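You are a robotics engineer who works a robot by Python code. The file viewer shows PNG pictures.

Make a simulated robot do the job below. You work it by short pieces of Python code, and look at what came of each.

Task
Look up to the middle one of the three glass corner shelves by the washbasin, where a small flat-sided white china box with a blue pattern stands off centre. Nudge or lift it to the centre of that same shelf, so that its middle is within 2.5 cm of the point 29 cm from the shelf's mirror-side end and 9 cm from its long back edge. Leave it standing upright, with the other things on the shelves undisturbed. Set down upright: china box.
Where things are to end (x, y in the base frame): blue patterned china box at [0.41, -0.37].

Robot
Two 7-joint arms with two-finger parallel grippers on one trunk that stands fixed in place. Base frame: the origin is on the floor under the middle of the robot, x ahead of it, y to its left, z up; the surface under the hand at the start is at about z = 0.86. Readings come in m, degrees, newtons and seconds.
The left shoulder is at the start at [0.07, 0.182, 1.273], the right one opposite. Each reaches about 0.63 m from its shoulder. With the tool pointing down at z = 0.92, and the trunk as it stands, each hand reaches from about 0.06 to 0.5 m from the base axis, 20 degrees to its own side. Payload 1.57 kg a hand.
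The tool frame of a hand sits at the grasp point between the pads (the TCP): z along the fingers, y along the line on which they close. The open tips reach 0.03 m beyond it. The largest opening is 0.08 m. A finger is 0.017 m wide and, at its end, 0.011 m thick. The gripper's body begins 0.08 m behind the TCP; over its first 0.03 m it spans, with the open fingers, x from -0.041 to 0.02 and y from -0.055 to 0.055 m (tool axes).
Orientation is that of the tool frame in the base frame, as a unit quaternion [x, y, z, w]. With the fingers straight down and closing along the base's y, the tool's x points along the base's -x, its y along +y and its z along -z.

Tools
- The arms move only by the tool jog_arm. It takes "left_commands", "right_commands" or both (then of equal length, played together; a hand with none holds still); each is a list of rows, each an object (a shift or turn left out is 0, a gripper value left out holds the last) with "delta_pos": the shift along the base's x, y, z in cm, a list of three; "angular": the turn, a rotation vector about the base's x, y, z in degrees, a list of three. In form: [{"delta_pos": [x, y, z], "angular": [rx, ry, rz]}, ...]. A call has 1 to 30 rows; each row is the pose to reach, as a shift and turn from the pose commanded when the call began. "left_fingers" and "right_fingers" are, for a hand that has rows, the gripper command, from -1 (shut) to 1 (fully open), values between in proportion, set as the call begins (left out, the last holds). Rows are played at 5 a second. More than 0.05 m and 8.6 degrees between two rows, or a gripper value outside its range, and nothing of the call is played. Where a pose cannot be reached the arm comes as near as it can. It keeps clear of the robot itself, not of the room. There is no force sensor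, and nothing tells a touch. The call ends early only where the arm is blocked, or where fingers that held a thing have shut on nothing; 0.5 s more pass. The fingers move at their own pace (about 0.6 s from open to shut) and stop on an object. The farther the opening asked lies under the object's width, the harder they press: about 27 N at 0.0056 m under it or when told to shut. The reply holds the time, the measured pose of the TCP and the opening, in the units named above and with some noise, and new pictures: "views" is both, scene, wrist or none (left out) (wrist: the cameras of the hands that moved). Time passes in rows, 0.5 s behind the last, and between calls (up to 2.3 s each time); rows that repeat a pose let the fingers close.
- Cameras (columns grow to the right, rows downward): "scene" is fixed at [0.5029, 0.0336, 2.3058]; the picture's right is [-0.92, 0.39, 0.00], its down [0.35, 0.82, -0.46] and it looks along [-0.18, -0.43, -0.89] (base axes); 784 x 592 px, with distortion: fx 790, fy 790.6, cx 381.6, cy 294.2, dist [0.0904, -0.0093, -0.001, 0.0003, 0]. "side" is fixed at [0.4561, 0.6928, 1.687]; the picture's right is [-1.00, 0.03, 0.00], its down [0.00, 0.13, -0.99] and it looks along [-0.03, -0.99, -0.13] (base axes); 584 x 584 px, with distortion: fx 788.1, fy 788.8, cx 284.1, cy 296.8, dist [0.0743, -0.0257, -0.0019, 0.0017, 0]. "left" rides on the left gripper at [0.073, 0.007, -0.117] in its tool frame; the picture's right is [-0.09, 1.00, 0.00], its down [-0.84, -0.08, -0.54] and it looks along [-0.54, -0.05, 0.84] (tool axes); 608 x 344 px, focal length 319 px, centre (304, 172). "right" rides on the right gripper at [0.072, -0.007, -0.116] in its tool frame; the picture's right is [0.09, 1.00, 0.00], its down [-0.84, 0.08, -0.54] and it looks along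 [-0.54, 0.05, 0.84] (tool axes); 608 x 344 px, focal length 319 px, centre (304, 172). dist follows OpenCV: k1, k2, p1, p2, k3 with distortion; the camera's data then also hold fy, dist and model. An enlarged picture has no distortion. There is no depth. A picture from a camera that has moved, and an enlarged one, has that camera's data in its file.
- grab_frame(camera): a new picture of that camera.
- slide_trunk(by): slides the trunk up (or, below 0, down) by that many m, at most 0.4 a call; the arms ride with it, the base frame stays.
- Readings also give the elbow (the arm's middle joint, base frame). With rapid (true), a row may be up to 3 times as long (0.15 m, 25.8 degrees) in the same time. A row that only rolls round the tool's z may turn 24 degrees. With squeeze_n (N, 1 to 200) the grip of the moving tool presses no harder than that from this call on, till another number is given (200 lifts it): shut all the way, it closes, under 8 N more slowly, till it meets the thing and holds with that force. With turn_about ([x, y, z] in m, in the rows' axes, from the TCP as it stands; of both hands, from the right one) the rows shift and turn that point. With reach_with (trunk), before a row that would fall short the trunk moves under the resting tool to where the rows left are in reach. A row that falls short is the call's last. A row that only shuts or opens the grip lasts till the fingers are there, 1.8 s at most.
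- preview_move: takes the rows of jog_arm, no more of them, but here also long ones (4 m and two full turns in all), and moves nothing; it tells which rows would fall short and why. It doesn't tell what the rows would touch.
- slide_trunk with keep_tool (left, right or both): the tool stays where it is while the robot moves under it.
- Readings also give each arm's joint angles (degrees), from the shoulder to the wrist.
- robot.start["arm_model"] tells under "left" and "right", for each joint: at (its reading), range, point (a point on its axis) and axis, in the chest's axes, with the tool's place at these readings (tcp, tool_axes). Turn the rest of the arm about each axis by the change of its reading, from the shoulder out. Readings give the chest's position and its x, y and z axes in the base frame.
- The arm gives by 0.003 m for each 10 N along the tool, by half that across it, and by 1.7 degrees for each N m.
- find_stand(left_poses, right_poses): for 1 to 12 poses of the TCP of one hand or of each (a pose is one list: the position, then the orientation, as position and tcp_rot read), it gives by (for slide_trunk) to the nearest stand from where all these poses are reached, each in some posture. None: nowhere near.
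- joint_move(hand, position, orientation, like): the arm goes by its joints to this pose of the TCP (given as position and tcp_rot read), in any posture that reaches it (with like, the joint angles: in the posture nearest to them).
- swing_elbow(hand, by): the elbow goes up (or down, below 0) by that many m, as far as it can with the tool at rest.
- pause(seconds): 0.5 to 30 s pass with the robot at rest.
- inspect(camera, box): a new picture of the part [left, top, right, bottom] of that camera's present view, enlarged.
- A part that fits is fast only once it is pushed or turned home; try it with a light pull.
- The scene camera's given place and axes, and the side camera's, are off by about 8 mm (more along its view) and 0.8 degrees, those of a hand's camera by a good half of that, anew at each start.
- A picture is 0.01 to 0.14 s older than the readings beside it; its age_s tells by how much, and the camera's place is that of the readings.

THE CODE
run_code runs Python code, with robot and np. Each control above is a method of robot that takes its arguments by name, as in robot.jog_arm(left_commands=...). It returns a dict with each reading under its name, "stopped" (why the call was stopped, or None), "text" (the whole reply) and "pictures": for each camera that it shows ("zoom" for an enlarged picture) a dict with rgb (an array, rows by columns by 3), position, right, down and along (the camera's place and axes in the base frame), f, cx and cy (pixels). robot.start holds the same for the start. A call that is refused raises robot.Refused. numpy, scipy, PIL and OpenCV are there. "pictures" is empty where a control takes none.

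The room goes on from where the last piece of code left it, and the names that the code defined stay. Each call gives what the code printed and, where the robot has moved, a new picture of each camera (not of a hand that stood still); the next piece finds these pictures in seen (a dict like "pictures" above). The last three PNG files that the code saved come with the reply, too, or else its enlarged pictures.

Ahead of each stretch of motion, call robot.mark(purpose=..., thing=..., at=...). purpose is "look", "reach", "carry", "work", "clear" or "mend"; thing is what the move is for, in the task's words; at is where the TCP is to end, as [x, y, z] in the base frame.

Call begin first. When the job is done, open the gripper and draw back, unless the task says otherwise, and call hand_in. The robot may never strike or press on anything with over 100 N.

Request:
begin()

```text
The code runs in /workdir/runs/start0.
time_s: 0.0
left_position: [0.4188, 0.1831, 1.2017]
left_tcp_rot: [-0.001, 1.0, 0.0, -0.001]
left_opening: 0.0803
left_joint angles: [108.6, 33.0, -83.6, 69.0, 99.2, -110.7, 38.8]
left_elbow: [0.2516, 0.2805, 1.335]
right_position: [0.4172, -0.1823, 1.2006]
right_tcp_rot: [-0.001, 1.0, 0.001, -0.001]
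right_opening: 0.0799
right_joint angles: [107.9, 32.9, -82.3, 69.1, -81.6, 111.3, -141.2]
right_elbow: [0.2547, -0.2794, 1.3374]
trunk travel left (down, up): [-0.91, 0.03]
chest position: [0.0048, -0.0012, 1.2726]
chest axes: [[1.0, 0.0, -0.0033], [0.0, 1.0, 0.0001], [0.0033, -0.0001, 1.0]]
at 0 s; pictures: scene, right, left, side
```

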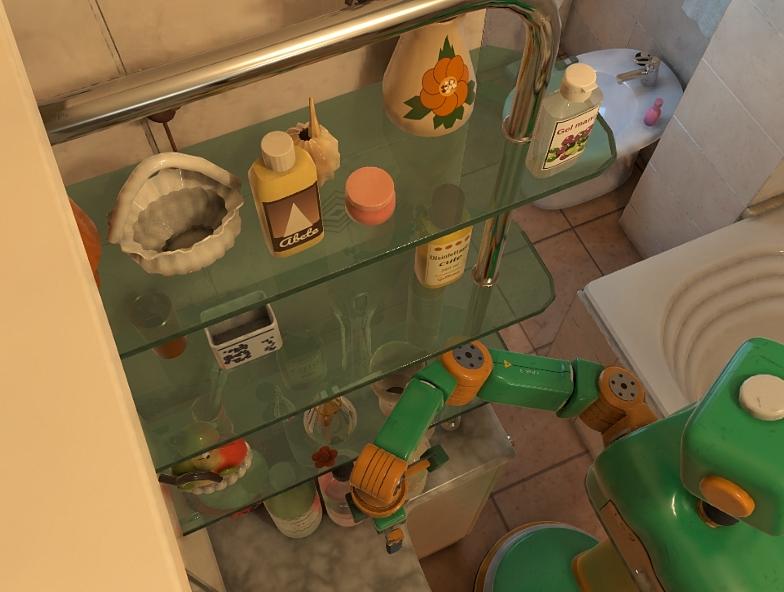

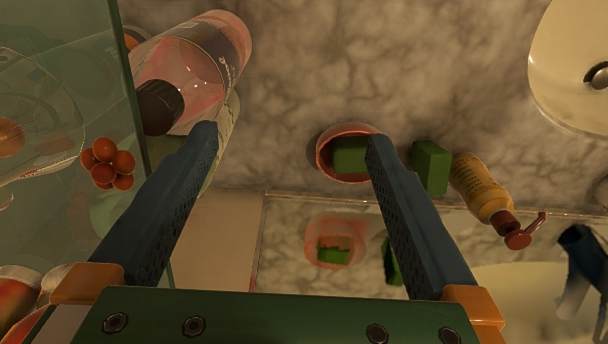

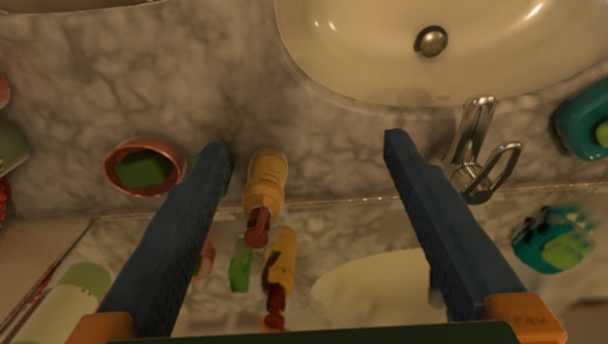

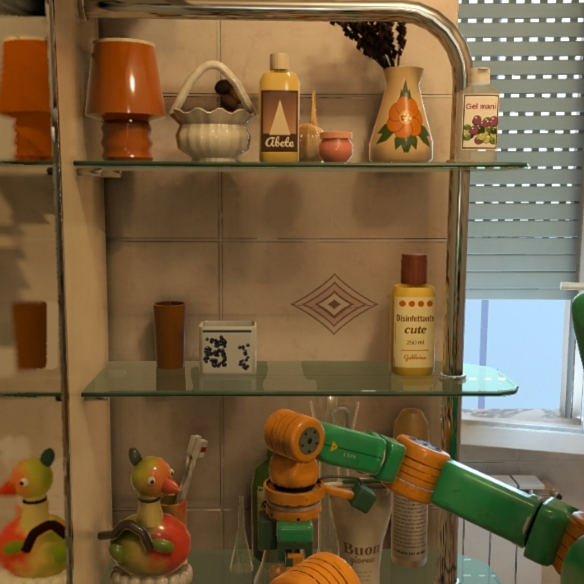

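```python
import numpy as np, cv2
from PIL import Image
S=robot.start
print(S.keys())
for k,v in S['pictures'].items():
    print(k,{a:b for a,b in v.items() if a!='rgb'})
print(S['arm_model'])
z1=robot.inspect(camera='side',box=[140,280,280,420])
z2=robot.inspect(camera='scene',box=[170,270,310,390])
z3=robot.inspect(camera='side',box=[60,140,560,440])
for z in (z1,z2,z3):
    print({a:b for a,b in z['pictures']['zoom'].items() if a!='rgb'}, z['pictures']['zoom']['rgb'].shape)
```

```text
dict_keys(['stopped', 'text', 'time_s', 'left_position', 'left_tcp_rot', 'left_opening', 'left_joint angles', 'left_elbow', 'right_position', 'right_tcp_rot', 'right_opening', 'right_joint angles', 'right_elbow', 'trunk travel left (down, up)', 'chest position', 'chest axes', 'pictures', 'arm_model'])
scene {'position': array([0.5029, 0.0336, 2.3058]), 'right': array([-0.9209,  0.3899,  0.    ]), 'down': array([ 0.3458,  0.8167, -0.4619]), 'along': array([-0.1801, -0.4254, -0.8869]), 'f': 790.0, 'cx': 381.6, 'cy': 294.2, 'fy': 790.6, 'dist': array([ 0.0904, -0.0093, -0.001 ,  0.0003,  0.    ]), 'model': 'radial', 'age_s': 0.076}
right {'position': array([ 0.3447, -0.1885,  1.3174]), 'right': array([-0.0923,  0.9957,  0.0021]), 'down': array([0.8375, 0.0765, 0.5412]), 'along': array([ 0.5387,  0.0517, -0.8409]), 'f': 318.8, 'cx': 304.0, 'cy': 172.0, 'age_s': 0.032}
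left {'position': array([0.3454, 0.1886, 1.3176]), 'right': array([ 0.0899,  0.996 , -0.0011]), 'down': array([ 0.8383, -0.0751,  0.54  ]), 'along': array([ 0.5377, -0.0495, -0.8417]), 'f': 318.8, 'cx': 304.0, 'cy': 172.0, 'age_s': 0.029}
side {'position': array([0.4561, 0.6928, 1.687 ]), 'right': array([-0.9996,  0.0286,  0.    ]), 'down': array([ 0.0037,  0.1308, -0.9914]), 'along': array([-0.0283, -0.991 , -0.1309]), 'f': 788.1, 'cx': 284.1, 'cy': 296.8, 'fy': 788.8, 'dist': array([ 0.0743, -0.0257, -0.0019,  0.0017,  0.    ]), 'model': 'radial', 'age_s': 0.088}
{'left': {'at': [108.56, 32.95, -83.6, 69.0, 99.19, -110.69, 38.76], 'range': [[-66.0, 170.0], [-23.0, 147.0], [-147.0, 147.0], [2.0, 144.0], [-164.0, 164.0], [-115.0, 115.0], [-172.0, 172.0]], 'point': [[0.0658, 0.1299, 0.0], [0.0658, 0.1822, 0.0], [0.1179, 0.2178, 0.0177], [0.25, 0.2823, 0.0651], [0.3098, 0.2627, 0.0916], [0.4098, 0.1827, 0.1406], [0.4101, 0.1827, 0.0856]], 'axis': [[0.0, -1.0, 0.0001], [-0.3214, 0.0001, 0.947], [-0.7946, -0.544, -0.2696], [0.3768, -0.0936, -0.9216], [-0.7292, 0.5836, -0.3574], [-0.6241, -0.7813, -0.0025], [-0.005, 0.0008, 1.0]], 'slides': [False, False, False, False, False, False, False], 'tcp': [0.4108, 0.1826, -0.0694], 'tool_axes': [[-1.0, -0.0025, -0.005], [-0.0025, 1.0, -0.0008], [0.005, -0.0008, -1.0]]}, 'right': {'at': [107.89, 32.88, -82.28, 69.14, -81.57, 111.32, -141.17], 'range': [[-66.0, 170.0], [-23.0, 147.0], [-147.0, 147.0], [2.0, 144.0], [-164.0, 164.0], [-115.0, 115.0], [-172.0, 172.0]], 'point': [[0.0658, -0.1296, 0.0], [0.0658, -0.1819, 0.0], [0.1181, -0.2174, 0.0171], [0.2507, -0.2818, 0.0636], [0.3103, -0.2621, 0.0904], [0.4094, -0.182, 0.1409], [0.4097, -0.1819, 0.0859]], 'axis': [[0.0, -1.0, 0.0001], [0.3103, -0.0001, -0.9506], [0.7984, -0.5428, 0.2607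], [-0.3768, -0.1128, 0.9194], [0.7231, 0.5845, 0.3681], [-0.6278, 0.7784, -0.0025], [0.0053, 0.001, -1.0]], 'slides': [False, False, False, False, False, False, False], 'tcp': [0.4105, -0.1817, -0.0691], 'tool_axes': [[-1.0, -0.0011, -0.0053], [-0.0011, 1.0, 0.001], [0.0053, 0.001, -1.0]]}}
{'position': array([0.4561, 0.6928, 1.687 ]), 'right': array([-0.9996,  0.0286,  0.    ]), 'down': array([ 0.0037,  0.1308, -0.9914]), 'along': array([-0.0283, -0.991 , -0.1309]), 'f': 3291.8, 'cx': 601.0, 'cy': 70.1, 'age_s': 0.088} (584, 584, 3)
{'position': array([0.5029, 0.0336, 2.3058]), 'right': array([-0.9209,  0.3899,  0.    ]), 'down': array([ 0.3458,  0.8167, -0.4619]), 'along': array([-0.1801, -0.4254, -0.8869]), 'f': 3902.0, 'cx': 1087.9, 'cy': 119.1, 'age_s': 0.076} (591, 784, 3)
{'position': array([0.4561, 0.6928, 1.687 ]), 'right': array([-0.9996,  0.0286,  0.    ]), 'down': array([ 0.0037,  0.1308, -0.9914]), 'along': array([-0.0283, -0.991 , -0.1309]), 'f': 927.7, 'cx': 262.5, 'cy': 299.7, 'age_s': 0.088} (584, 584, 3)
at 0 s; pictures: 002_zoom.png, 003_zoom.png, 004_zoom.png
```

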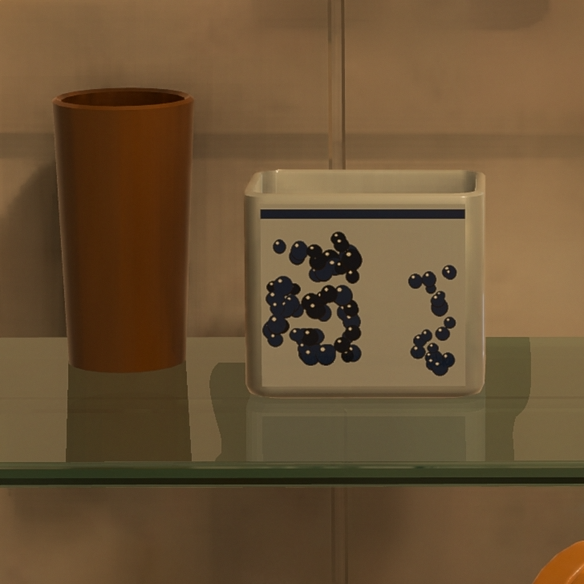

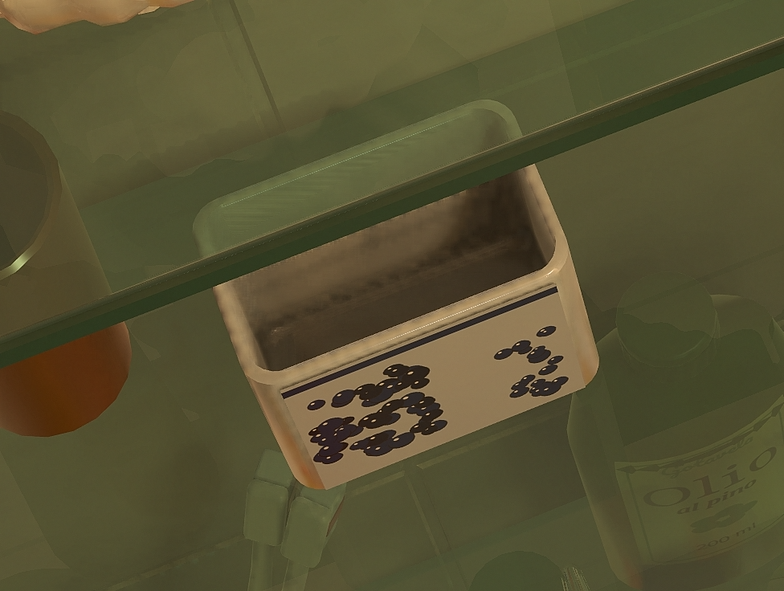

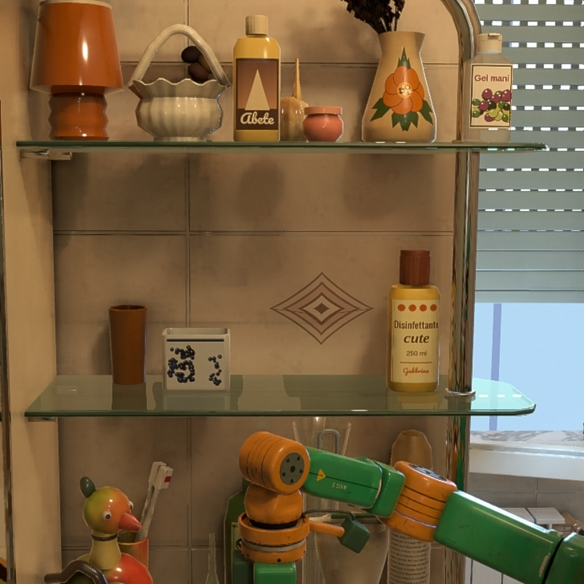

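```python
def ray(c,u,v):
    if 'dist' in c and c.get('dist') is not None:
        K=np.array([[c['f'],0,c['cx']],[0,c.get('fy',c['f']),c['cy']],[0,0,1.]])
        x,y=cv2.undistortPoints(np.array([[[u,v]]],float),K,np.array(c['dist'],float))[0,0]
    else:
        x=(u-c['cx'])/c['f']; y=(v-c['cy'])/c['f']
    d=x*np.array(c['right'])+y*np.array(c['down'])+np.array(c['along'])
    return np.array(c['position']),d/np.linalg.norm(d)
def tri(*obs):
    A=np.zeros((3,3));b=np.zeros(3);rs=[]
    for c,u,v in obs:
        p,d=ray(c,u,v);M=np.eye(3)-np.outer(d,d);A+=M;b+=M@p;rs.append((p,M))
    X=np.linalg.solve(A,b)
    return X.round(4),[round(float(np.linalg.norm(M@(X-p))),4) for p,M in rs]
def plane(c,u,v,ax,val):
    p,d=ray(c,u,v);return (p+d*(val-p[ax])/d[ax]).round(4)
def proj(c,X):
    q=np.array(X,float)-c['position'];q=np.array([q@c['right'],q@c['down'],q@c['along']])
    if c.get('dist') is not None:
        K=np.array([[c['f'],0,c['cx']],[0,c.get('fy',c['f']),c['cy']],[0,0,1.]])
        return cv2.projectPoints(q[None],np.zeros(3),np.zeros(3),K,np.array(c['dist'],float))[0][0,0]
    return np.array([c['cx']+c['f']*q[0]/q[2],c['cy']+c['f']*q[1]/q[2]])
a=z1['pictures']['zoom'];b=z2['pictures']['zoom'];sc=S['pictures']['scene'];sd=S['pictures']['side']
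print('stripe L',tri((a,261,210),(b,281,392)))
print('stripe R',tri((a,465,210),(b,556,285)))
print('dot L',tri((a,279,246),(b,316,405)))
print('dot R',tri((a,449,272),(b,546,331)))
print('label BL',tri((a,261,386),(b,324,487)))
print('label BR',tri((a,465,386),(b,584,385)))
print('top back L',tri((a,262,171),(b,205,203)))
print('top back R',tri((a,478,172),(b,490,99)))
print('mid shelf FL',tri((sd,82,395),(sc,157,472)))
print('mid shelf FR',tri((sd,505,394),(sc,541,312)))
print('top shelf FL',tri((sd,74,163),(sc,121,356)))
print('pole at mid',tri((sd,452,377),(sc,485,279)))
print('bottle cap',tri((sd,414,255),(sc,448,195)))
print('cup top',tri((sd,169,303),(sc,150,309)))
for nm,cam,bx in [('s1','side',[60,340,200,420]),('s2','side',[400,340,540,420]),('c1','scene',[440,200,580,340])]:
    globals()[nm]=robot.inspect(camera=cam,box=bx)['pictures']['zoom']
```

```text
stripe L (array([ 0.5345, -0.3584,  1.503 ]), [0.0015, 0.0015])
stripe R (array([ 0.4689, -0.3596,  1.5025]), [0.0013, 0.0013])
dot L (array([ 0.5287, -0.3579,  1.4912]), [0.0016, 0.0016])
dot R (array([ 0.4741, -0.3594,  1.4821]), [0.0014, 0.0014])
label BL (array([ 0.535 , -0.3593,  1.4447]), [0.0018, 0.0018])
label BR (array([ 0.469 , -0.3605,  1.444 ]), [0.0014, 0.0014])
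top back L (array([ 0.5369, -0.4077,  1.5077]), [0.0023, 0.0023])
top back R (array([ 0.4662, -0.4084,  1.5069]), [0.0001, 0.0001])
mid shelf FL (array([ 0.6595, -0.2731,  1.4367]), [0.0199, 0.0199])
mid shelf FR (array([ 0.1502, -0.2866,  1.4305]), [0.0039, 0.0039])
top shelf FL (array([ 0.6367, -0.2692,  1.7191]), [0.0408, 0.0408])
pole at mid (array([ 0.1988, -0.3519,  1.4381]), [0.0006, 0.0006])
bottle cap (array([ 0.2471, -0.3868,  1.6015]), [0.0005, 0.0005])
cup top (array([ 0.586 , -0.4188,  1.5318]), [0.0016, 0.0016])
at 0 s; pictures: 005_zoom.png, 006_zoom.png, 007_zoom.png
```

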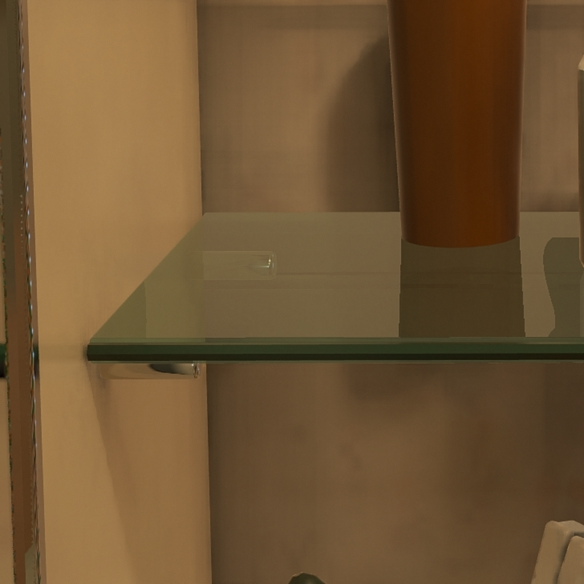

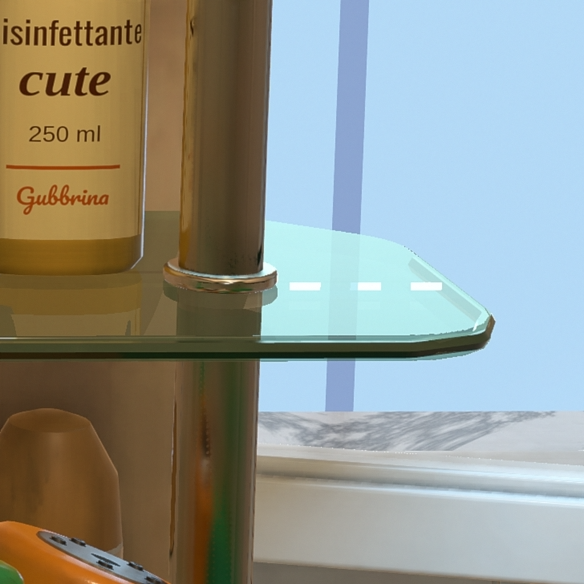

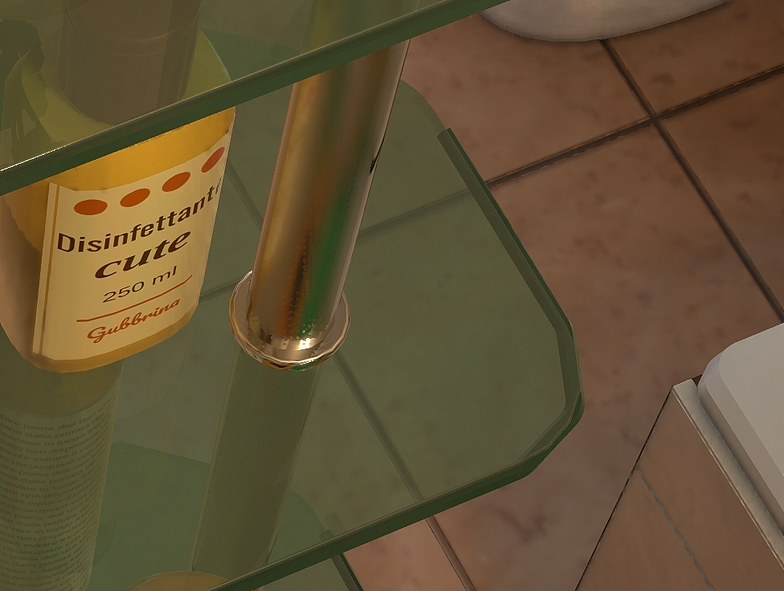

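```python
print('shelf FL',plane(s1,88,344,2,1.44),'BL',plane(s1,203,213,2,1.44),'back',plane(s1,560,212,2,1.44),'front',plane(s1,560,343,2,1.44))
print('scene front edge',plane(c1,225,582,2,1.44),plane(c1,520,464,2,1.44),plane(sc,160,469,2,1.44),'end',plane(c1,565,345,2,1.44),plane(c1,452,130,2,1.44))
print('box bottom',plane(a,360,397,1,-0.360),'top',plane(a,360,195,1,-0.359), 'sides',plane(a,245,230,1,-0.364),plane(a,486,230,1,-0.365))
print('cup',plane(a,54,100,1,-0.419),plane(a,194,100,1,-0.419),plane(a,68,362,1,-0.419),plane(a,186,362,1,-0.419))
print('top shelf',plane(sd,300,164,1,-0.28))
g1=robot.inspect(camera='scene',box=[320,420,470,570])['pictures']['zoom']
g2=robot.inspect(camera='side',box=[230,400,414,584])['pictures']['zoom']
g3=robot.inspect(camera='right',box=[60,100,500,344])['pictures']['zoom']
```

```text
shelf FL [ 0.6811 -0.2742  1.44  ] BL [ 0.6821 -0.4585  1.44  ] back [ 0.5563 -0.4566  1.44  ] front [ 0.5408 -0.2714  1.44  ]
scene front edge [ 0.2524 -0.2859  1.44  ] [ 0.1576 -0.2863  1.44  ] [ 0.6354 -0.2774  1.44  ] end [ 0.1268 -0.3158  1.44  ] [ 0.1227 -0.3949  1.44  ]
box bottom [ 0.5047 -0.36    1.4406] top [ 0.504  -0.359   1.5076] sides [ 0.5417 -0.364   1.4954] [ 0.4634 -0.365   1.4948]
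cup [ 0.6102 -0.419   1.5306] [ 0.5628 -0.419   1.5304] [ 0.6074 -0.419   1.4398] [ 0.567  -0.419   1.4395]
top shelf [ 0.409  -0.28    1.7211]
at 0 s; pictures: 008_zoom.png, 009_zoom.png, 010_zoom.png
```

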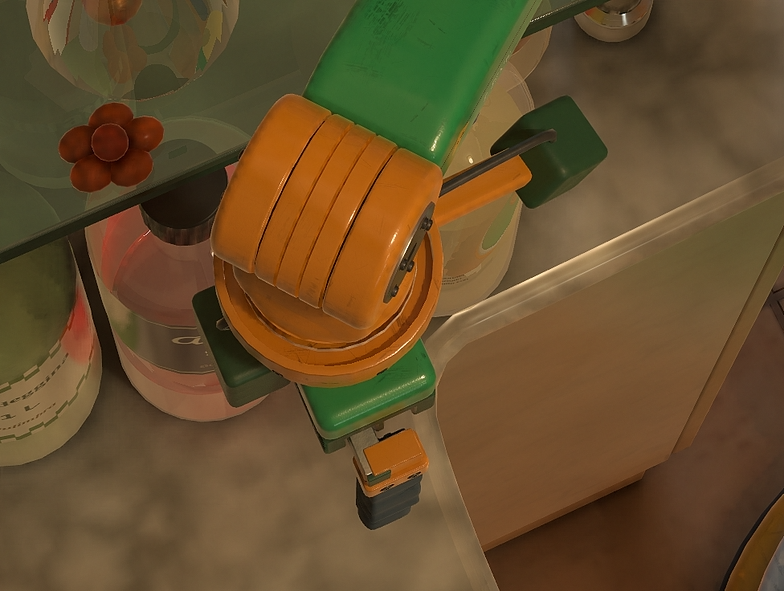

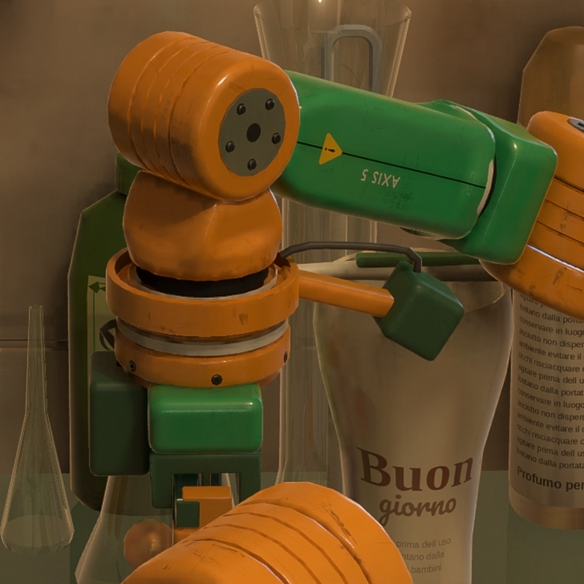

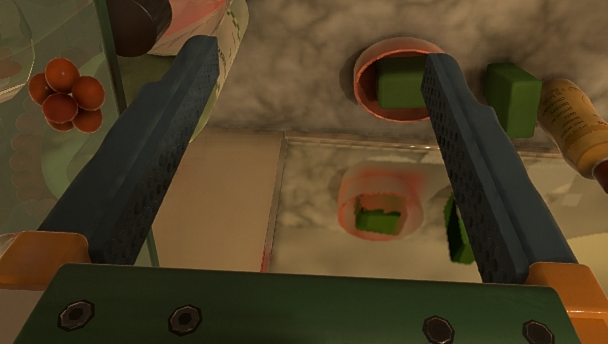

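```python
from scipy.spatial.transform import Rotation as Rot, Slerp
from scipy.optimize import least_squares, minimize
M=S['arm_model']['right']
AT=np.array(M['at']);PT=np.array(M['point']);AX=np.array(M['axis']);AX/=np.linalg.norm(AX,axis=1)[:,None];RG=np.array(M['range'])
CP=np.array(S['chest position']);CA=np.array(S['chest axes']).T
def fk(q,cp=None,ca=None):
    cp=CP if cp is None else cp; ca=CA if ca is None else ca
    R=np.eye(3);t=np.zeros(3);pts=[];axs=[]
    for i in range(7):
        pts.append(ca@(R@PT[i]+t)+cp);axs.append(ca@R@AX[i])
        Ri=Rot.from_rotvec(AX[i]*np.radians(q[i]-AT[i])).as_matrix()
        t=t+R@(PT[i]-Ri@PT[i]);R=R@Ri
    return ca@(R@np.array(M['tcp'])+t)+cp, ca@R@np.array(M['tool_axes']).T, np.array(pts),np.array(axs)
q0=np.array(S['right_joint angles'])
p,R,pts,axs=fk(q0);print(p,pts.round(4))
X,e=tri((g1,416,252),(g2,253,132));d=X-pts[5];print('wrist cap',X,e,'along',d@axs[5],'off',d-(d@axs[5])*axs[5])
print('cam block',tri((g1,551,150),(g2,420,312)))
for j,uv in ((3,(468,357)),(1,(622,385))):
    for s in (-.045,-.035,.035,.045): print(j,s,proj(sc,pts[j]+s*axs[j]),uv)
for e4 in (2,5,10,15,20,25,30,40,50):
    q=q0.copy();q[3]=e4;_,_,pp,_=fk(q);print(e4,np.linalg.norm(pp[5]-pp[1]).round(4))
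def toolR(az,tilt,roll=0):
    az,t=np.radians([az,tilt])
    z=np.array([np.cos(az)*np.cos(t),np.sin(az)*np.cos(t),-np.sin(t)])
    x=np.array([0,0,1.])-z[2]*z;x/=np.linalg.norm(x);y=np.cross(z,x)
    return np.c_[x,y,z]@Rot.from_euler('z',roll,degrees=True).as_matrix()
def pose(p,R): return [float(v) for v in list(p)+list(Rot.from_matrix(R).as_quat())]
for nm,tip in (('wall',[0.465,-0.398,1.503]),('wall end',[0.37,-0.384,1.503]),('mid',[0.502,-0.385,1.48]),('push',[0.52,-0.395,1.498])):
    for tilt in (0,10,20,30):
        best=None
        for az in range(-90,-30,5):
            R=toolR(az,tilt);r=robot.find_stand(right_poses=[pose(np.array(tip)-0.03*R[:,2],R)])
            if r.get('by') is not None: best=(az,r['by']);break
        print(nm,tilt,best)
print(r['text'])
```

```text
[ 0.41524607 -0.18315215  1.20213578] [[ 0.0706 -0.1308  1.2724]
 [ 0.0706 -0.1831  1.2724]
 [ 0.1229 -0.2186  1.2893]
 [ 0.2557 -0.2831  1.3354]
 [ 0.3154 -0.2634  1.362 ]
 [ 0.4147 -0.1835  1.4121]
 [ 0.4149 -0.1834  1.3571]]
wrist cap [ 0.399  -0.165   1.4108] [0.004, 0.004] along 0.02424681258476601 off [-0.00053879 -0.00043479 -0.00132198]
cam block (array([ 0.3362, -0.1956,  1.3313]), [0.0026, 0.0026])
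3 -0.045 [448.5932115  392.65822031] (468, 357)
3 -0.035 [451.26399649 388.49270163] (468, 357)
3 0.035 [471.00423355 357.74764839] (468, 357)
3 0.045 [473.98380918 353.11359276] (468, 357)
1 -0.045 [629.32377477 390.05633675] (622, 385)
1 -0.035 [625.30046613 393.43969673] (622, 385)
1 0.035 [598.81101961 415.77103678] (622, 385)
1 0.045 [595.24925665 418.78110738] (622, 385)
2 0.4207
5 0.4215
10 0.4223
15 0.4222
20 0.4214
25 0.4197
30 0.4173
40 0.41
50 0.3996
wall 0 (-70, 0.0)
wall 10 (-60, 0.0)
wall 20 (-45, 0.0)
wall 30 None
wall end 0 (-90, 0.0)
wall end 10 (-85, 0.0)
wall end 20 (-75, 0.0)
wall end 30 (-55, 0.0)
mid 0 (-65, 0.0)
mid 10 (-60, 0.0)
mid 20 (-45, 0.0)
mid 30 None
push 0 (-60, 0.0)
push 10 (-45, 0.0)
push 20 None
push 30 None
by: None
at 0 s; pictures: scene, side
```

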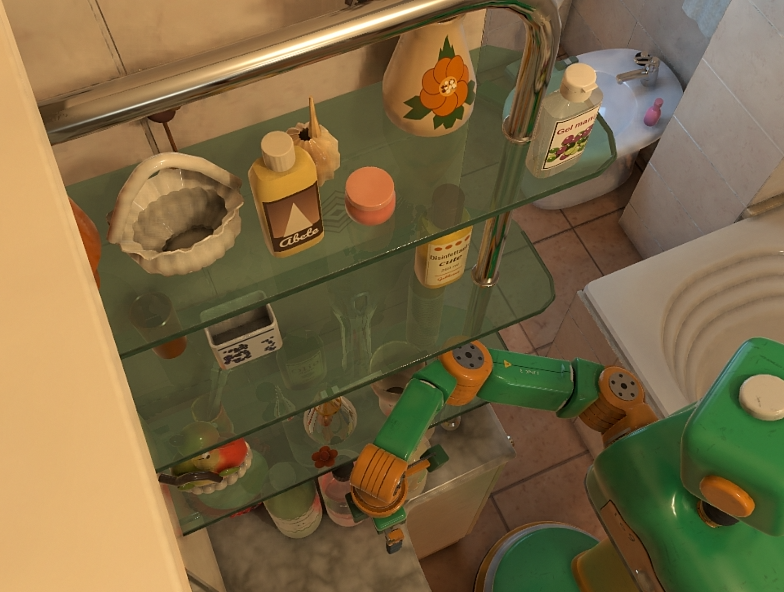

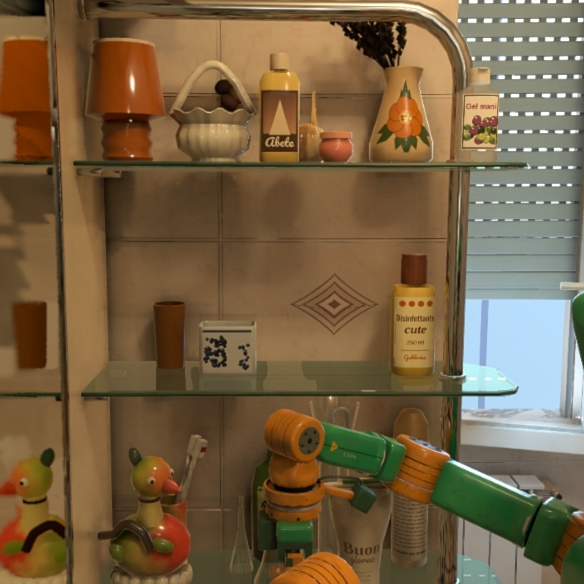

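```python
def ok(p,R,dz=0.03):
    r=robot.find_stand(right_poses=[pose(np.array(p)-[0,0,dz],R)]);return r.get('by')
for nm,tip,tilts in (('wall',[0.465,-0.398,1.503],(15,20,25,30)),('wall end',[0.37,-0.384,1.503],(15,20,25,30)),('mid',[0.502,-0.38,1.48],(-20,-10,-5,0)),('midlow',[0.502,-0.38,1.465],(-10,-5,0)),('push',[0.52,-0.39,1.498],(-10,0))):
    for tilt in tilts:
        best=None
        for az in range(-90,-30,3):
            R=toolR(az,tilt);by=ok(np.array(tip)-0.03*R[:,2],R)
            if by is not None: best=(az,by,np.linalg.norm(np.array(tip)-0.24*R[:,2]-pts[1]-[0,0,.03]).round(4));break
        print(nm,tilt,best)
h1=robot.inspect(camera='side',box=[180,300,277,397])['pictures']['zoom']
h2=robot.inspect(camera='scene',box=[180,280,311,379])['pictures']['zoom']
print(h1['f'],h2['f'])
```

```text
wall 15 (-66, 0.0, np.float64(0.3989))
wall 20 (-60, 0.0, np.float64(0.3995))
wall 25 (-51, 0.0, np.float64(0.3996))
wall 30 None
wall end 15 (-90, 0.0, np.float64(0.3995))
wall end 20 (-84, 0.0, np.float64(0.3957))
wall end 25 (-78, 0.0, np.float64(0.395))
wall end 30 (-72, 0.0, np.float64(0.3976))
mid -20 (-78, 0.0, np.float64(0.3969))
mid -10 (-75, 0.0, np.float64(0.3957))
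mid -5 (-72, 0.0, np.float64(0.3915))
mid 0 (-72, 0.0, np.float64(0.4002))
midlow -10 (-75, 0.0, np.float64(0.3907))
midlow -5 (-75, 0.0, np.float64(0.3972))
midlow 0 (-72, 0.0, np.float64(0.3938))
push -10 (-69, 0.0, np.float64(0.3961))
push 0 (-63, 0.0, np.float64(0.3927))
4751.2 4730.6
at 0 s; pictures: scene, side, 269_zoom.png, 270_zoom.png
```

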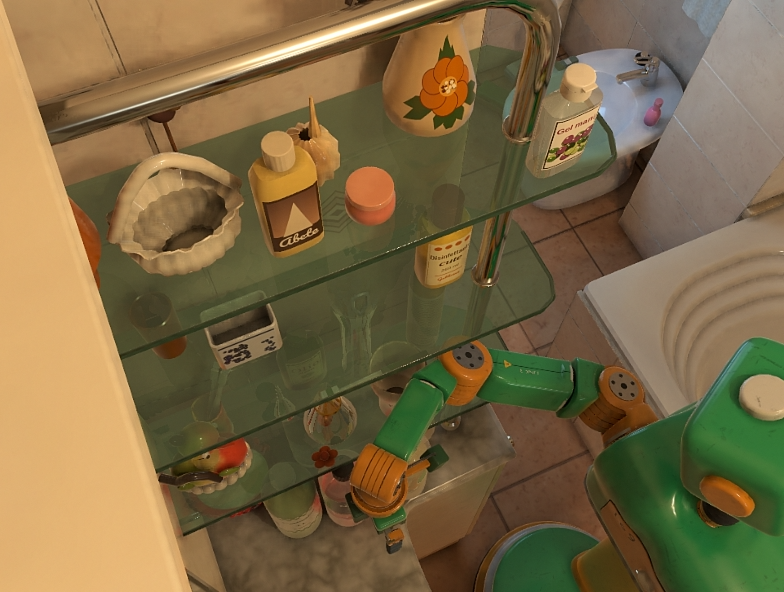

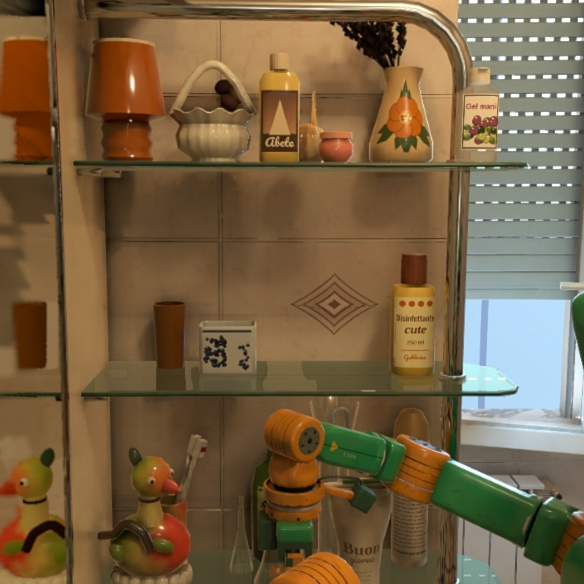

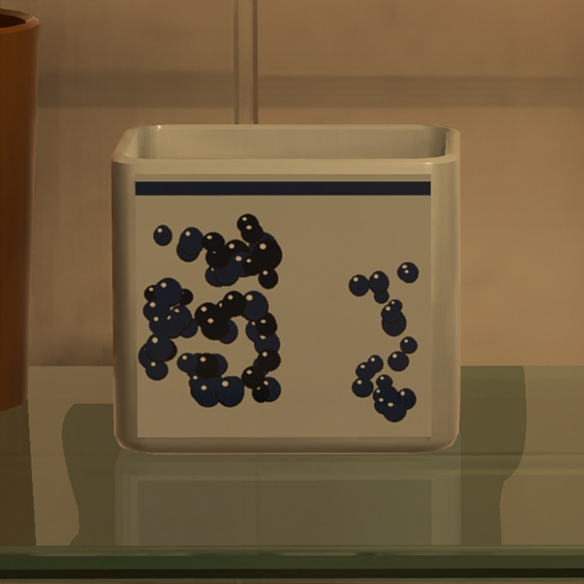

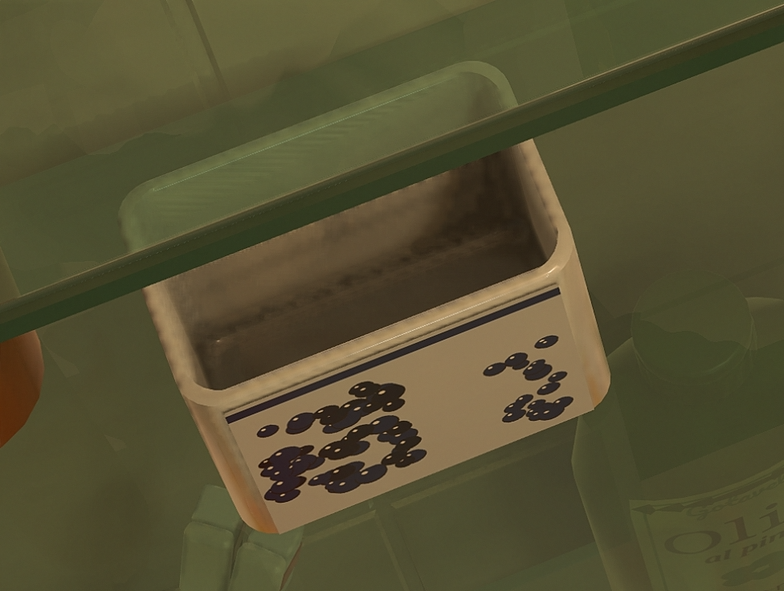

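```python
print('bottle bottom',[plane(c1,u,v,2,1.441) for u,v in ((5,335),(25,360),(50,372),(100,369),(150,355),(190,337))])
print('bottle dots',tri((s2,20,198),(c1,95,335)),tri((s2,105,203),(c1,176,305)))
print('bottle sides',plane(sd,391,330,1,-0.385),plane(sd,436,330,1,-0.385),'shoulder',plane(sd,414,286,1,-0.385))
print('pole',plane(c1,290,318,2,1.445),plane(s2,178,262,1,-0.352),plane(s2,264,262,1,-0.352))
print('body corners',tri((g1,335,425),(g2,152,420)),tri((g1,432,385),(g2,258,420)))
print('carriage',tri((g1,414,430),(g2,230,488)))
print('box top',[plane(h2,u,v,2,1.5076) for u,v in ((150,180),(455,62),(517,105),(572,240),(556,274),(225,405),(183,385),(120,225))])
P0=np.array(S['right_position']);R0=Rot.from_quat(S['right_tcp_rot']).as_matrix()
def row(p,R,p0,R0): return {'delta_pos':[float(v) for v in (np.array(p)-p0)*100],'angular':[float(v) for v in Rot.from_matrix(R@R0.T).as_rotvec(degrees=True)]}
rows=[row([0.45,-0.12,1.35],toolR(-30,45,180),P0,R0),row([0.42,-0.25,1.5],toolR(-30,5,180),P0,R0),row([0.46,-0.37,1.5],toolR(-25,5,180),P0,R0)]
print(rows)
r=robot.preview_move(right_commands=rows);print({k:v for k,v in r.items() if k!='pictures'})
```

```text
bottle bottom [array([ 0.2775, -0.3826,  1.441 ]), array([ 0.2755, -0.3727,  1.441 ]), array([ 0.2704, -0.3662,  1.441 ]), array([ 0.2565, -0.3614,  1.441 ]), array([ 0.241 , -0.3599,  1.441 ]), array([ 0.2276, -0.3608,  1.441 ])]
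bottle dots (array([ 0.2604, -0.3618,  1.4634]), [0.0008, 0.0008]) (array([ 0.2332, -0.3626,  1.4613]), [0.0, 0.0])
bottle sides [ 0.2766 -0.385   1.4975] [ 0.214  -0.385   1.4972] shoulder [ 0.246  -0.385   1.5589]
pole [ 0.1991 -0.3532  1.445 ] [ 0.2114 -0.352   1.444 ] [ 0.1835 -0.352   1.4438]
body corners (array([ 0.4333, -0.1476,  1.3121]), [0.0059, 0.0059]) (array([ 0.3984, -0.1473,  1.3116]), [0.0034, 0.0034])
carriage (array([ 0.4077, -0.1407,  1.2897]), [0.0043, 0.0043])
box top [array([ 0.5313, -0.4079,  1.5076]), array([ 0.4703, -0.4094,  1.5076]), array([ 0.4625, -0.396 ,  1.5076]), array([ 0.4623, -0.3651,  1.5076]), array([ 0.4674, -0.3596,  1.5076]), array([ 0.5323, -0.3582,  1.5076]), array([ 0.5382, -0.3651,  1.5076]), array([ 0.5393, -0.4011,  1.5076])]
[{'delta_pos': [3.2799999999999994, 6.2299999999999995, 14.940000000000019], 'angular': [-11.86877427061069, -44.04621168722313, -28.573329403119907]}, {'delta_pos': [0.2799999999999969, -6.770000000000001, 29.940000000000012], 'angular': [-22.252689464095972, -83.0178790458747, -24.401031690201332]}, {'delta_pos': [4.28, -18.77, 29.940000000000012], 'angular': [-18.555276394702712, -83.66133091594307, -20.37538500709389]}]
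{'stopped': None, 'text': 'every row is in reach', 'every row is in reach': ''}
at 0 s; pictures: scene, side
```

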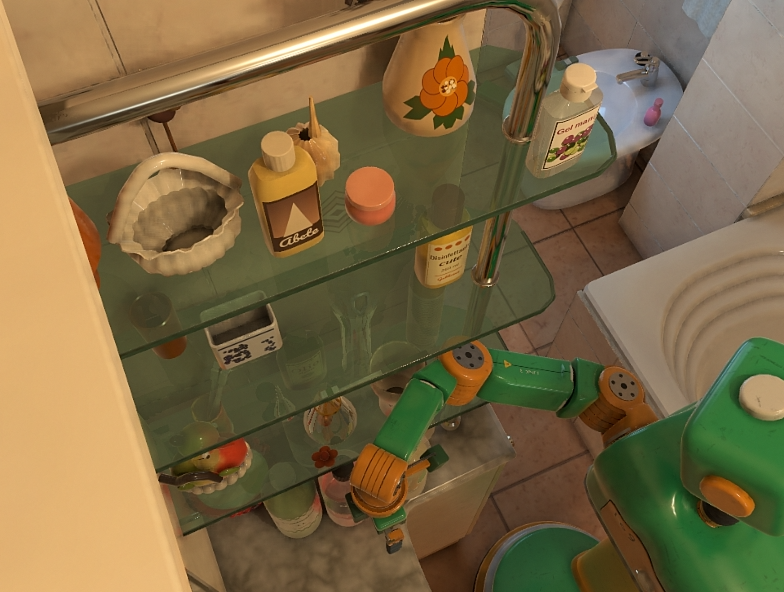

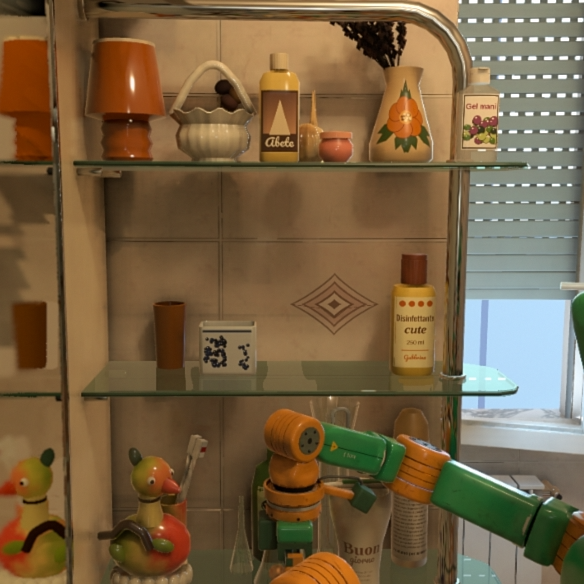

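```python
print('head',plane(sc,683,465,2,1.56),plane(sc,735,350,2,1.6),plane(sd,573,305,1,0.06),'chest',plane(sc,590,475,2,1.33))
print('lower shelf',plane(sc,190,532,1,-0.28),plane(sc,480,406,1,-0.283))
def dbox(P,lo,hi):
    d=np.maximum(np.array(lo)-P,P-np.array(hi));return np.linalg.norm(np.maximum(d,0),axis=1)+np.minimum(d.max(1),0)
def dcyl(P,c,r,z0,z1):
    d=np.c_[np.hypot(P[:,0]-c[0],P[:,1]-c[1])-r,np.maximum(z0-P[:,2],P[:,2]-z1)];return np.linalg.norm(np.maximum(d,0),axis=1)+np.minimum(d.max(1),0)
OB={'mid':lambda P:dbox(P,[.12,-.46,1.432],[.7,-.278,1.441]),'low':lambda P:dbox(P,[.12,-.46,1.13],[.7,-.278,1.19]),'top':lambda P:dbox(P,[.12,-.46,1.71],[.7,-.275,1.725]),
 'lowthings':lambda P:dbox(P,[.2,-.46,1.16],[.7,-.325,1.43]),
 'pole':lambda P:dcyl(P,(.198,-.353),.014,1,2),'bottle':lambda P:np.minimum(dbox(P,[.228,-.398,1.44],[.263,-.374,1.546])-.014,dcyl(P,(.246,-.386),.019,1.5,1.603)),
 'cup':lambda P:dcyl(P,(.587,-.419),.024,1.44,1.532),'wall':lambda P:.675-P[:,0]}
def spheres(q,op=0.08,cp=None,ca=None):
    p,R,pts,axs=fk(q,cp,ca);L=[]
    for t in np.linspace(0,1,8): L.append((pts[1]+(pts[3]-pts[1])*t,.036,'upper'))
    for s in (-.015,.015): L.append((pts[3]+s*axs[3],.037,'elbow'))
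    for t in np.linspace(-.2,1,9): L.append((pts[4]+(pts[5]-pts[4])*t,.033,'fore'))
    L.append((pts[5],.038,'wrist'))
    for z in (-.18,-.16,-.145,-.13): L.append((p+R@[0,0,z],.035,'flange'))
    for x in (-.015,.015):
        for y in (-.033,0,.033):
            for z in (-.12,-.1,-.085): L.append((p+R@[x,y,z],.007,'body'))
    for y in (-.018,.018):
        for z in (-.125,-.09): L.append((p+R@[-.035,y,z],.007,'motor'))
    for s in (-1,1):
        for z in (-.085,-.07): L.append((p+R@[0,s*(op/2+.006),z],.011,'carr'))
        for z in np.linspace(-.06,.022,7): L.append((p+R@[0,s*(op/2+.006),z],.009,'finger'))
    L.append((p+R@[.079,-.01,-.129],.023,'cam'))
    return np.array([l[0] for l in L]),np.array([l[1] for l in L]),[l[2] for l in L]
def clear(q,op=0.08,n=2,cp=None,ca=None,only=None):
    P,r,nm=spheres(q,op,cp,ca);out=[]
    if only: k=[i for i in range(len(nm)) if nm[i] in only];P=P[k];r=r[k];nm=[nm[i] for i in k]
    for k,f in OB.items():
        d=f(P)-r;i=d.argmin();out.append((round(float(d[i]),3),k,nm[i]))
    return sorted(out)[:n]
def jac(q):
    p,R,pts,axs=fk(q);return p,R,np.r_[np.cross(axs,p-pts).T,axs.T]
def ik(p,R,q,it=60):
    q=np.array(q,float)
    for _ in range(it):
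        pp,RR,J=jac(q);e=np.r_[np.array(p)-pp,Rot.from_matrix(R@RR.T).as_rotvec()]
        if np.linalg.norm(e)<1e-5:break
        dq=J.T@np.linalg.solve(J@J.T+1e-5*np.eye(6),e);dq*=min(1,.2/np.abs(dq).max())
        q=np.clip(q+np.degrees(dq),RG[:,0],RG[:,1])
    return q,np.linalg.norm(e)
def ik2(p,R,j2,seed):
    def f(q):
        pp,RR,_,_=fk(q);return np.r_[(pp-p)*5,Rot.from_matrix(R@RR.T).as_rotvec(),np.radians(q[1]-j2)*.3]
    s=least_squares(f,np.clip(seed,RG[:,0]+1,RG[:,1]-1),bounds=(RG[:,0],RG[:,1]));return s.x,np.linalg.norm(s.fun)
ARM=('upper','elbow','fore')
for nm,c in (('grasp',np.array([.501,-.384])),('place',np.array([.41,-.367]))):
    R=toolR(-25,12);p=np.r_[c,1.49]-0.037*np.r_[R[:2,2],0]
    for j2 in (-20,-10,0,10,20,30):
        best=min((ik2(p,R,j2,np.array(s,float)) for s in ([110,j2,20,90,0,60,40],[110,j2,20,90,-100,80,40],[110,j2,20,90,100,80,0],[110,j2,20,90,0,-60,0])),key=lambda t:round(t[1],3))
        q=best[0];print(nm,j2,round(best[1],3),q.round(0),fk(q)[2][3].round(3),clear(q,.06,3),clear(q,.06,1,only=ARM))
```

```text
head [ 0.1606 -0.0461  1.56  ] [ 0.0722 -0.1179  1.6   ] [0.2037 0.06   1.5957] chest [ 0.1661 -0.1029  1.33  ]
lower shelf [ 0.6658 -0.28    1.1422] [ 0.2058 -0.283   1.1545]
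grasp -20 0.0 [129. -20.  71.  80. 111.  68. -46.] [ 0.232 -0.128  1.411] [(0.026, 'mid', 'motor'), (0.037, 'lowthings', 'motor'), (0.042, 'bottle', 'wrist')] [(0.042, 'mid', 'fore')]
grasp -10 0.0 [113. -10.  43.  80. 131.  85. -36.] [ 0.265 -0.16   1.372] [(0.023, 'mid', 'fore'), (0.037, 'lowthings', 'motor'), (0.042, 'bottle', 'wrist')] [(0.023, 'mid', 'fore')]
grasp 0 0.0 [106.  -0.  27.  80. 145.  94. -26.] [ 0.275 -0.193  1.351] [(0.005, 'mid', 'fore'), (0.037, 'lowthings', 'motor'), (0.042, 'bottle', 'wrist')] [(0.005, 'mid', 'fore')]
grasp 10 0.0 [102.  10.  14.  80. 159.  99. -16.] [ 0.275 -0.226  1.339] [(-0.011, 'mid', 'fore'), (0.036, 'lowthings', 'fore'), (0.042, 'bottle', 'wrist')] [(-0.011, 'mid', 'fore')]
grasp 20 0.013 [ 101.   18.    4.   80.  -10. -101.  172.] [ 0.27  -0.251  1.334] [(-0.025, 'mid', 'fore'), (0.022, 'lowthings', 'fore'), (0.041, 'bottle', 'wrist')] [(-0.025, 'mid', 'fore')]
grasp 30 0.029 [ 104.   35.  -20.   80. -164.  100.   12.] [ 0.243 -0.303  1.337] [(-0.035, 'mid', 'fore'), (-0.027, 'lowthings', 'elbow'), (0.001, 'pole', 'elbow')] [(-0.035, 'mid', 'fore')]
place -20 0.0 [122. -20.  45. 102. 117.  97. -53.] [ 0.241 -0.123  1.397] [(0.009, 'bottle', 'carr'), (0.026, 'mid', 'motor'), (0.028, 'pole', 'flange')] [(0.041, 'pole', 'fore')]
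place -10 0.0 [114. -10.  32. 102. 129. 108. -46.] [ 0.262 -0.157  1.377] [(0.009, 'bottle', 'carr'), (0.026, 'mid', 'motor'), (0.028, 'pole', 'flange')] [(0.034, 'mid', 'fore')]
place 0 0.012 [110.  -2.  24. 102. 138. 115. -39.] [ 0.27  -0.184  1.365] [(0.009, 'bottle', 'carr'), (0.021, 'mid', 'fore'), (0.028, 'pole', 'flange')] [(0.021, 'mid', 'fore')]
place 10 0.061 [109.  -1.  22. 101. 140. 115. -37.] [ 0.271 -0.189  1.363] [(0.01, 'bottle', 'carr'), (0.018, 'mid', 'fore'), (0.028, 'pole', 'flange')] [(0.018, 'mid', 'fore')]
place 20 0.109 [108.   1.  21. 101. 143. 115. -35.] [ 0.272 -0.196  1.359] [(0.011, 'bottle', 'carr'), (0.014, 'mid', 'fore'), (0.028, 'pole', 'flange')] [(0.014, 'mid', 'fore')]
place 30 0.118 [ 114.   51.  -32.  100. -142.  115.   26.] [ 0.198 -0.345  1.349] [(-0.047, 'lowthings', 'elbow'), (-0.042, 'pole', 'upper'), (-0.029, 'mid', 'fore')] [(-0.047, 'lowthings', 'elbow')]
at 0 s; pictures: none, as the robot has not moved
```

```python
CP0=CP.copy()
for dz in (0,0.03):
    CP=CP0+[0,0,dz]
    for tilt in (5,12,20,26):
        for nm,c,az in (('grasp',np.array([.501,-.384]),-23),('place',np.array([.41,-.367]),-28)):
            R=toolR(az,tilt);h=np.r_[R[:2,2],0];h/=np.linalg.norm(h)
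            p=np.r_[c,1.49]-0.012*h-0.03*R[:,2];o=[]
            for j2 in (-20,-15,-10,-5,0):
                q,e=ik2(p,R,j2,np.array([120,j2,50,85,120,80,-40.]))
                o.append((j2,round(float(e),2),clear(q,.06,1,only=ARM)[0][0],int(q[5])))
            print(dz,tilt,nm,o,clear(q,.062,1,only=('body','carr','flange','wrist','motor')))
CP=CP0
```

```text
0 5 grasp [(-20, 0.0, 0.021, 73), (-15, 0.0, 0.014, 80), (-10, 0.0, 0.007, 85), (-5, 0.0, -0.0, 89), (0, 0.0, -0.007, 92)] [(0.018, 'mid', 'motor')]
0 5 place [(-20, 0.0, 0.038, 97), (-15, 0.0, 0.034, 102), (-10, 0.0, 0.03, 107), (-5, 0.0, 0.024, 111), (0, 0.0, 0.018, 114)] [(0.013, 'bottle', 'carr')]
0 12 grasp [(-20, 0.0, 0.04, 65), (-15, 0.0, 0.036, 78), (-10, 0.0, 0.025, 85), (-5, 0.0, 0.016, 91), (0, 0.0, 0.007, 95)] [(0.033, 'mid', 'motor')]
0 12 place [(-20, 0.0, 0.055, 97), (-15, 0.0, 0.05, 103), (-10, 0.0, 0.043, 108), (-5, 0.0, 0.035, 112), (0, 0.01, 0.03, 114)] [(0.013, 'bottle', 'carr')]
0 20 grasp [(-20, 0.03, 0.043, 64), (-15, 0.01, 0.042, 64), (-10, 0.0, 0.042, 80), (-5, 0.0, 0.036, 88), (0, 0.0, 0.022, 94)] [(0.037, 'bottle', 'wrist')]
0 20 place [(-20, 0.0, 0.051, 95), (-15, 0.0, 0.051, 102), (-10, 0.0, 0.051, 108), (-5, 0.0, 0.046, 113), (0, 0.02, 0.041, 114)] [(0.014, 'bottle', 'carr')]
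0 26 grasp [(-20, 0.07, 0.05, 70), (-15, 0.04, 0.05, 70), (-10, 0.02, 0.05, 71), (-5, 0.0, 0.05, 72), (0, 0.0, 0.032, 87)] [(0.045, 'bottle', 'wrist')]
0 26 place [(-20, 0.0, 0.047, 90), (-15, 0.0, 0.047, 99), (-10, 0.0, 0.047, 106), (-5, 0.0, 0.047, 112), (0, 0.01, 0.046, 114)] [(0.015, 'bottle', 'carr')]
0.03 5 grasp [(-20, 0.0, 0.02, 78), (-15, 0.0, 0.014, 84), (-10, 0.0, 0.006, 88), (-5, 0.0, -0.001, 91), (0, 0.0, -0.007, 94)] [(0.018, 'mid', 'motor')]
0.03 5 place [(-20, 0.0, 0.038, 100), (-15, 0.0, 0.034, 104), (-10, 0.0, 0.03, 109), (-5, 0.0, 0.024, 113), (0, 0.01, 0.02, 114)] [(0.013, 'bottle', 'carr')]
0.03 12 grasp [(-20, 0.0, 0.04, 76), (-15, 0.0, 0.035, 84), (-10, 0.0, 0.025, 89), (-5, 0.0, 0.015, 94), (0, 0.0, 0.007, 97)] [(0.033, 'mid', 'motor')]
0.03 12 place [(-20, 0.0, 0.055, 100), (-15, 0.0, 0.051, 106), (-10, 0.0, 0.044, 111), (-5, 0.0, 0.036, 114), (0, 0.03, 0.035, 114)] [(0.013, 'bottle', 'carr')]
0.03 20 grasp [(-20, 0.01, 0.042, 62), (-15, 0.0, 0.042, 79), (-10, 0.0, 0.042, 88), (-5, 0.0, 0.034, 94), (0, 0.0, 0.02, 98)] [(0.037, 'bottle', 'wrist')]
0.03 20 place [(-20, 0.0, 0.051, 99), (-15, 0.0, 0.051, 106), (-10, 0.0, 0.051, 111), (-5, 0.01, 0.05, 114), (0, 0.03, 0.05, 114)] [(0.013, 'bottle', 'carr')]
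0.03 26 grasp [(-20, 0.03, 0.051, 67), (-15, 0.01, 0.05, 68), (-10, 0.0, 0.05, 82), (-5, 0.0, 0.05, 91), (0, 0.0, 0.033, 97)] [(0.045, 'bottle', 'wrist')]
0.03 26 place [(-20, 0.0, 0.047, 97), (-15, 0.0, 0.047, 105), (-10, 0.0, 0.047, 111), (-5, 0.01, 0.046, 114), (0, 0.03, 0.045, 114)] [(0.015, 'bottle', 'carr')]
at 0 s; pictures: none, as the robot has not moved
```

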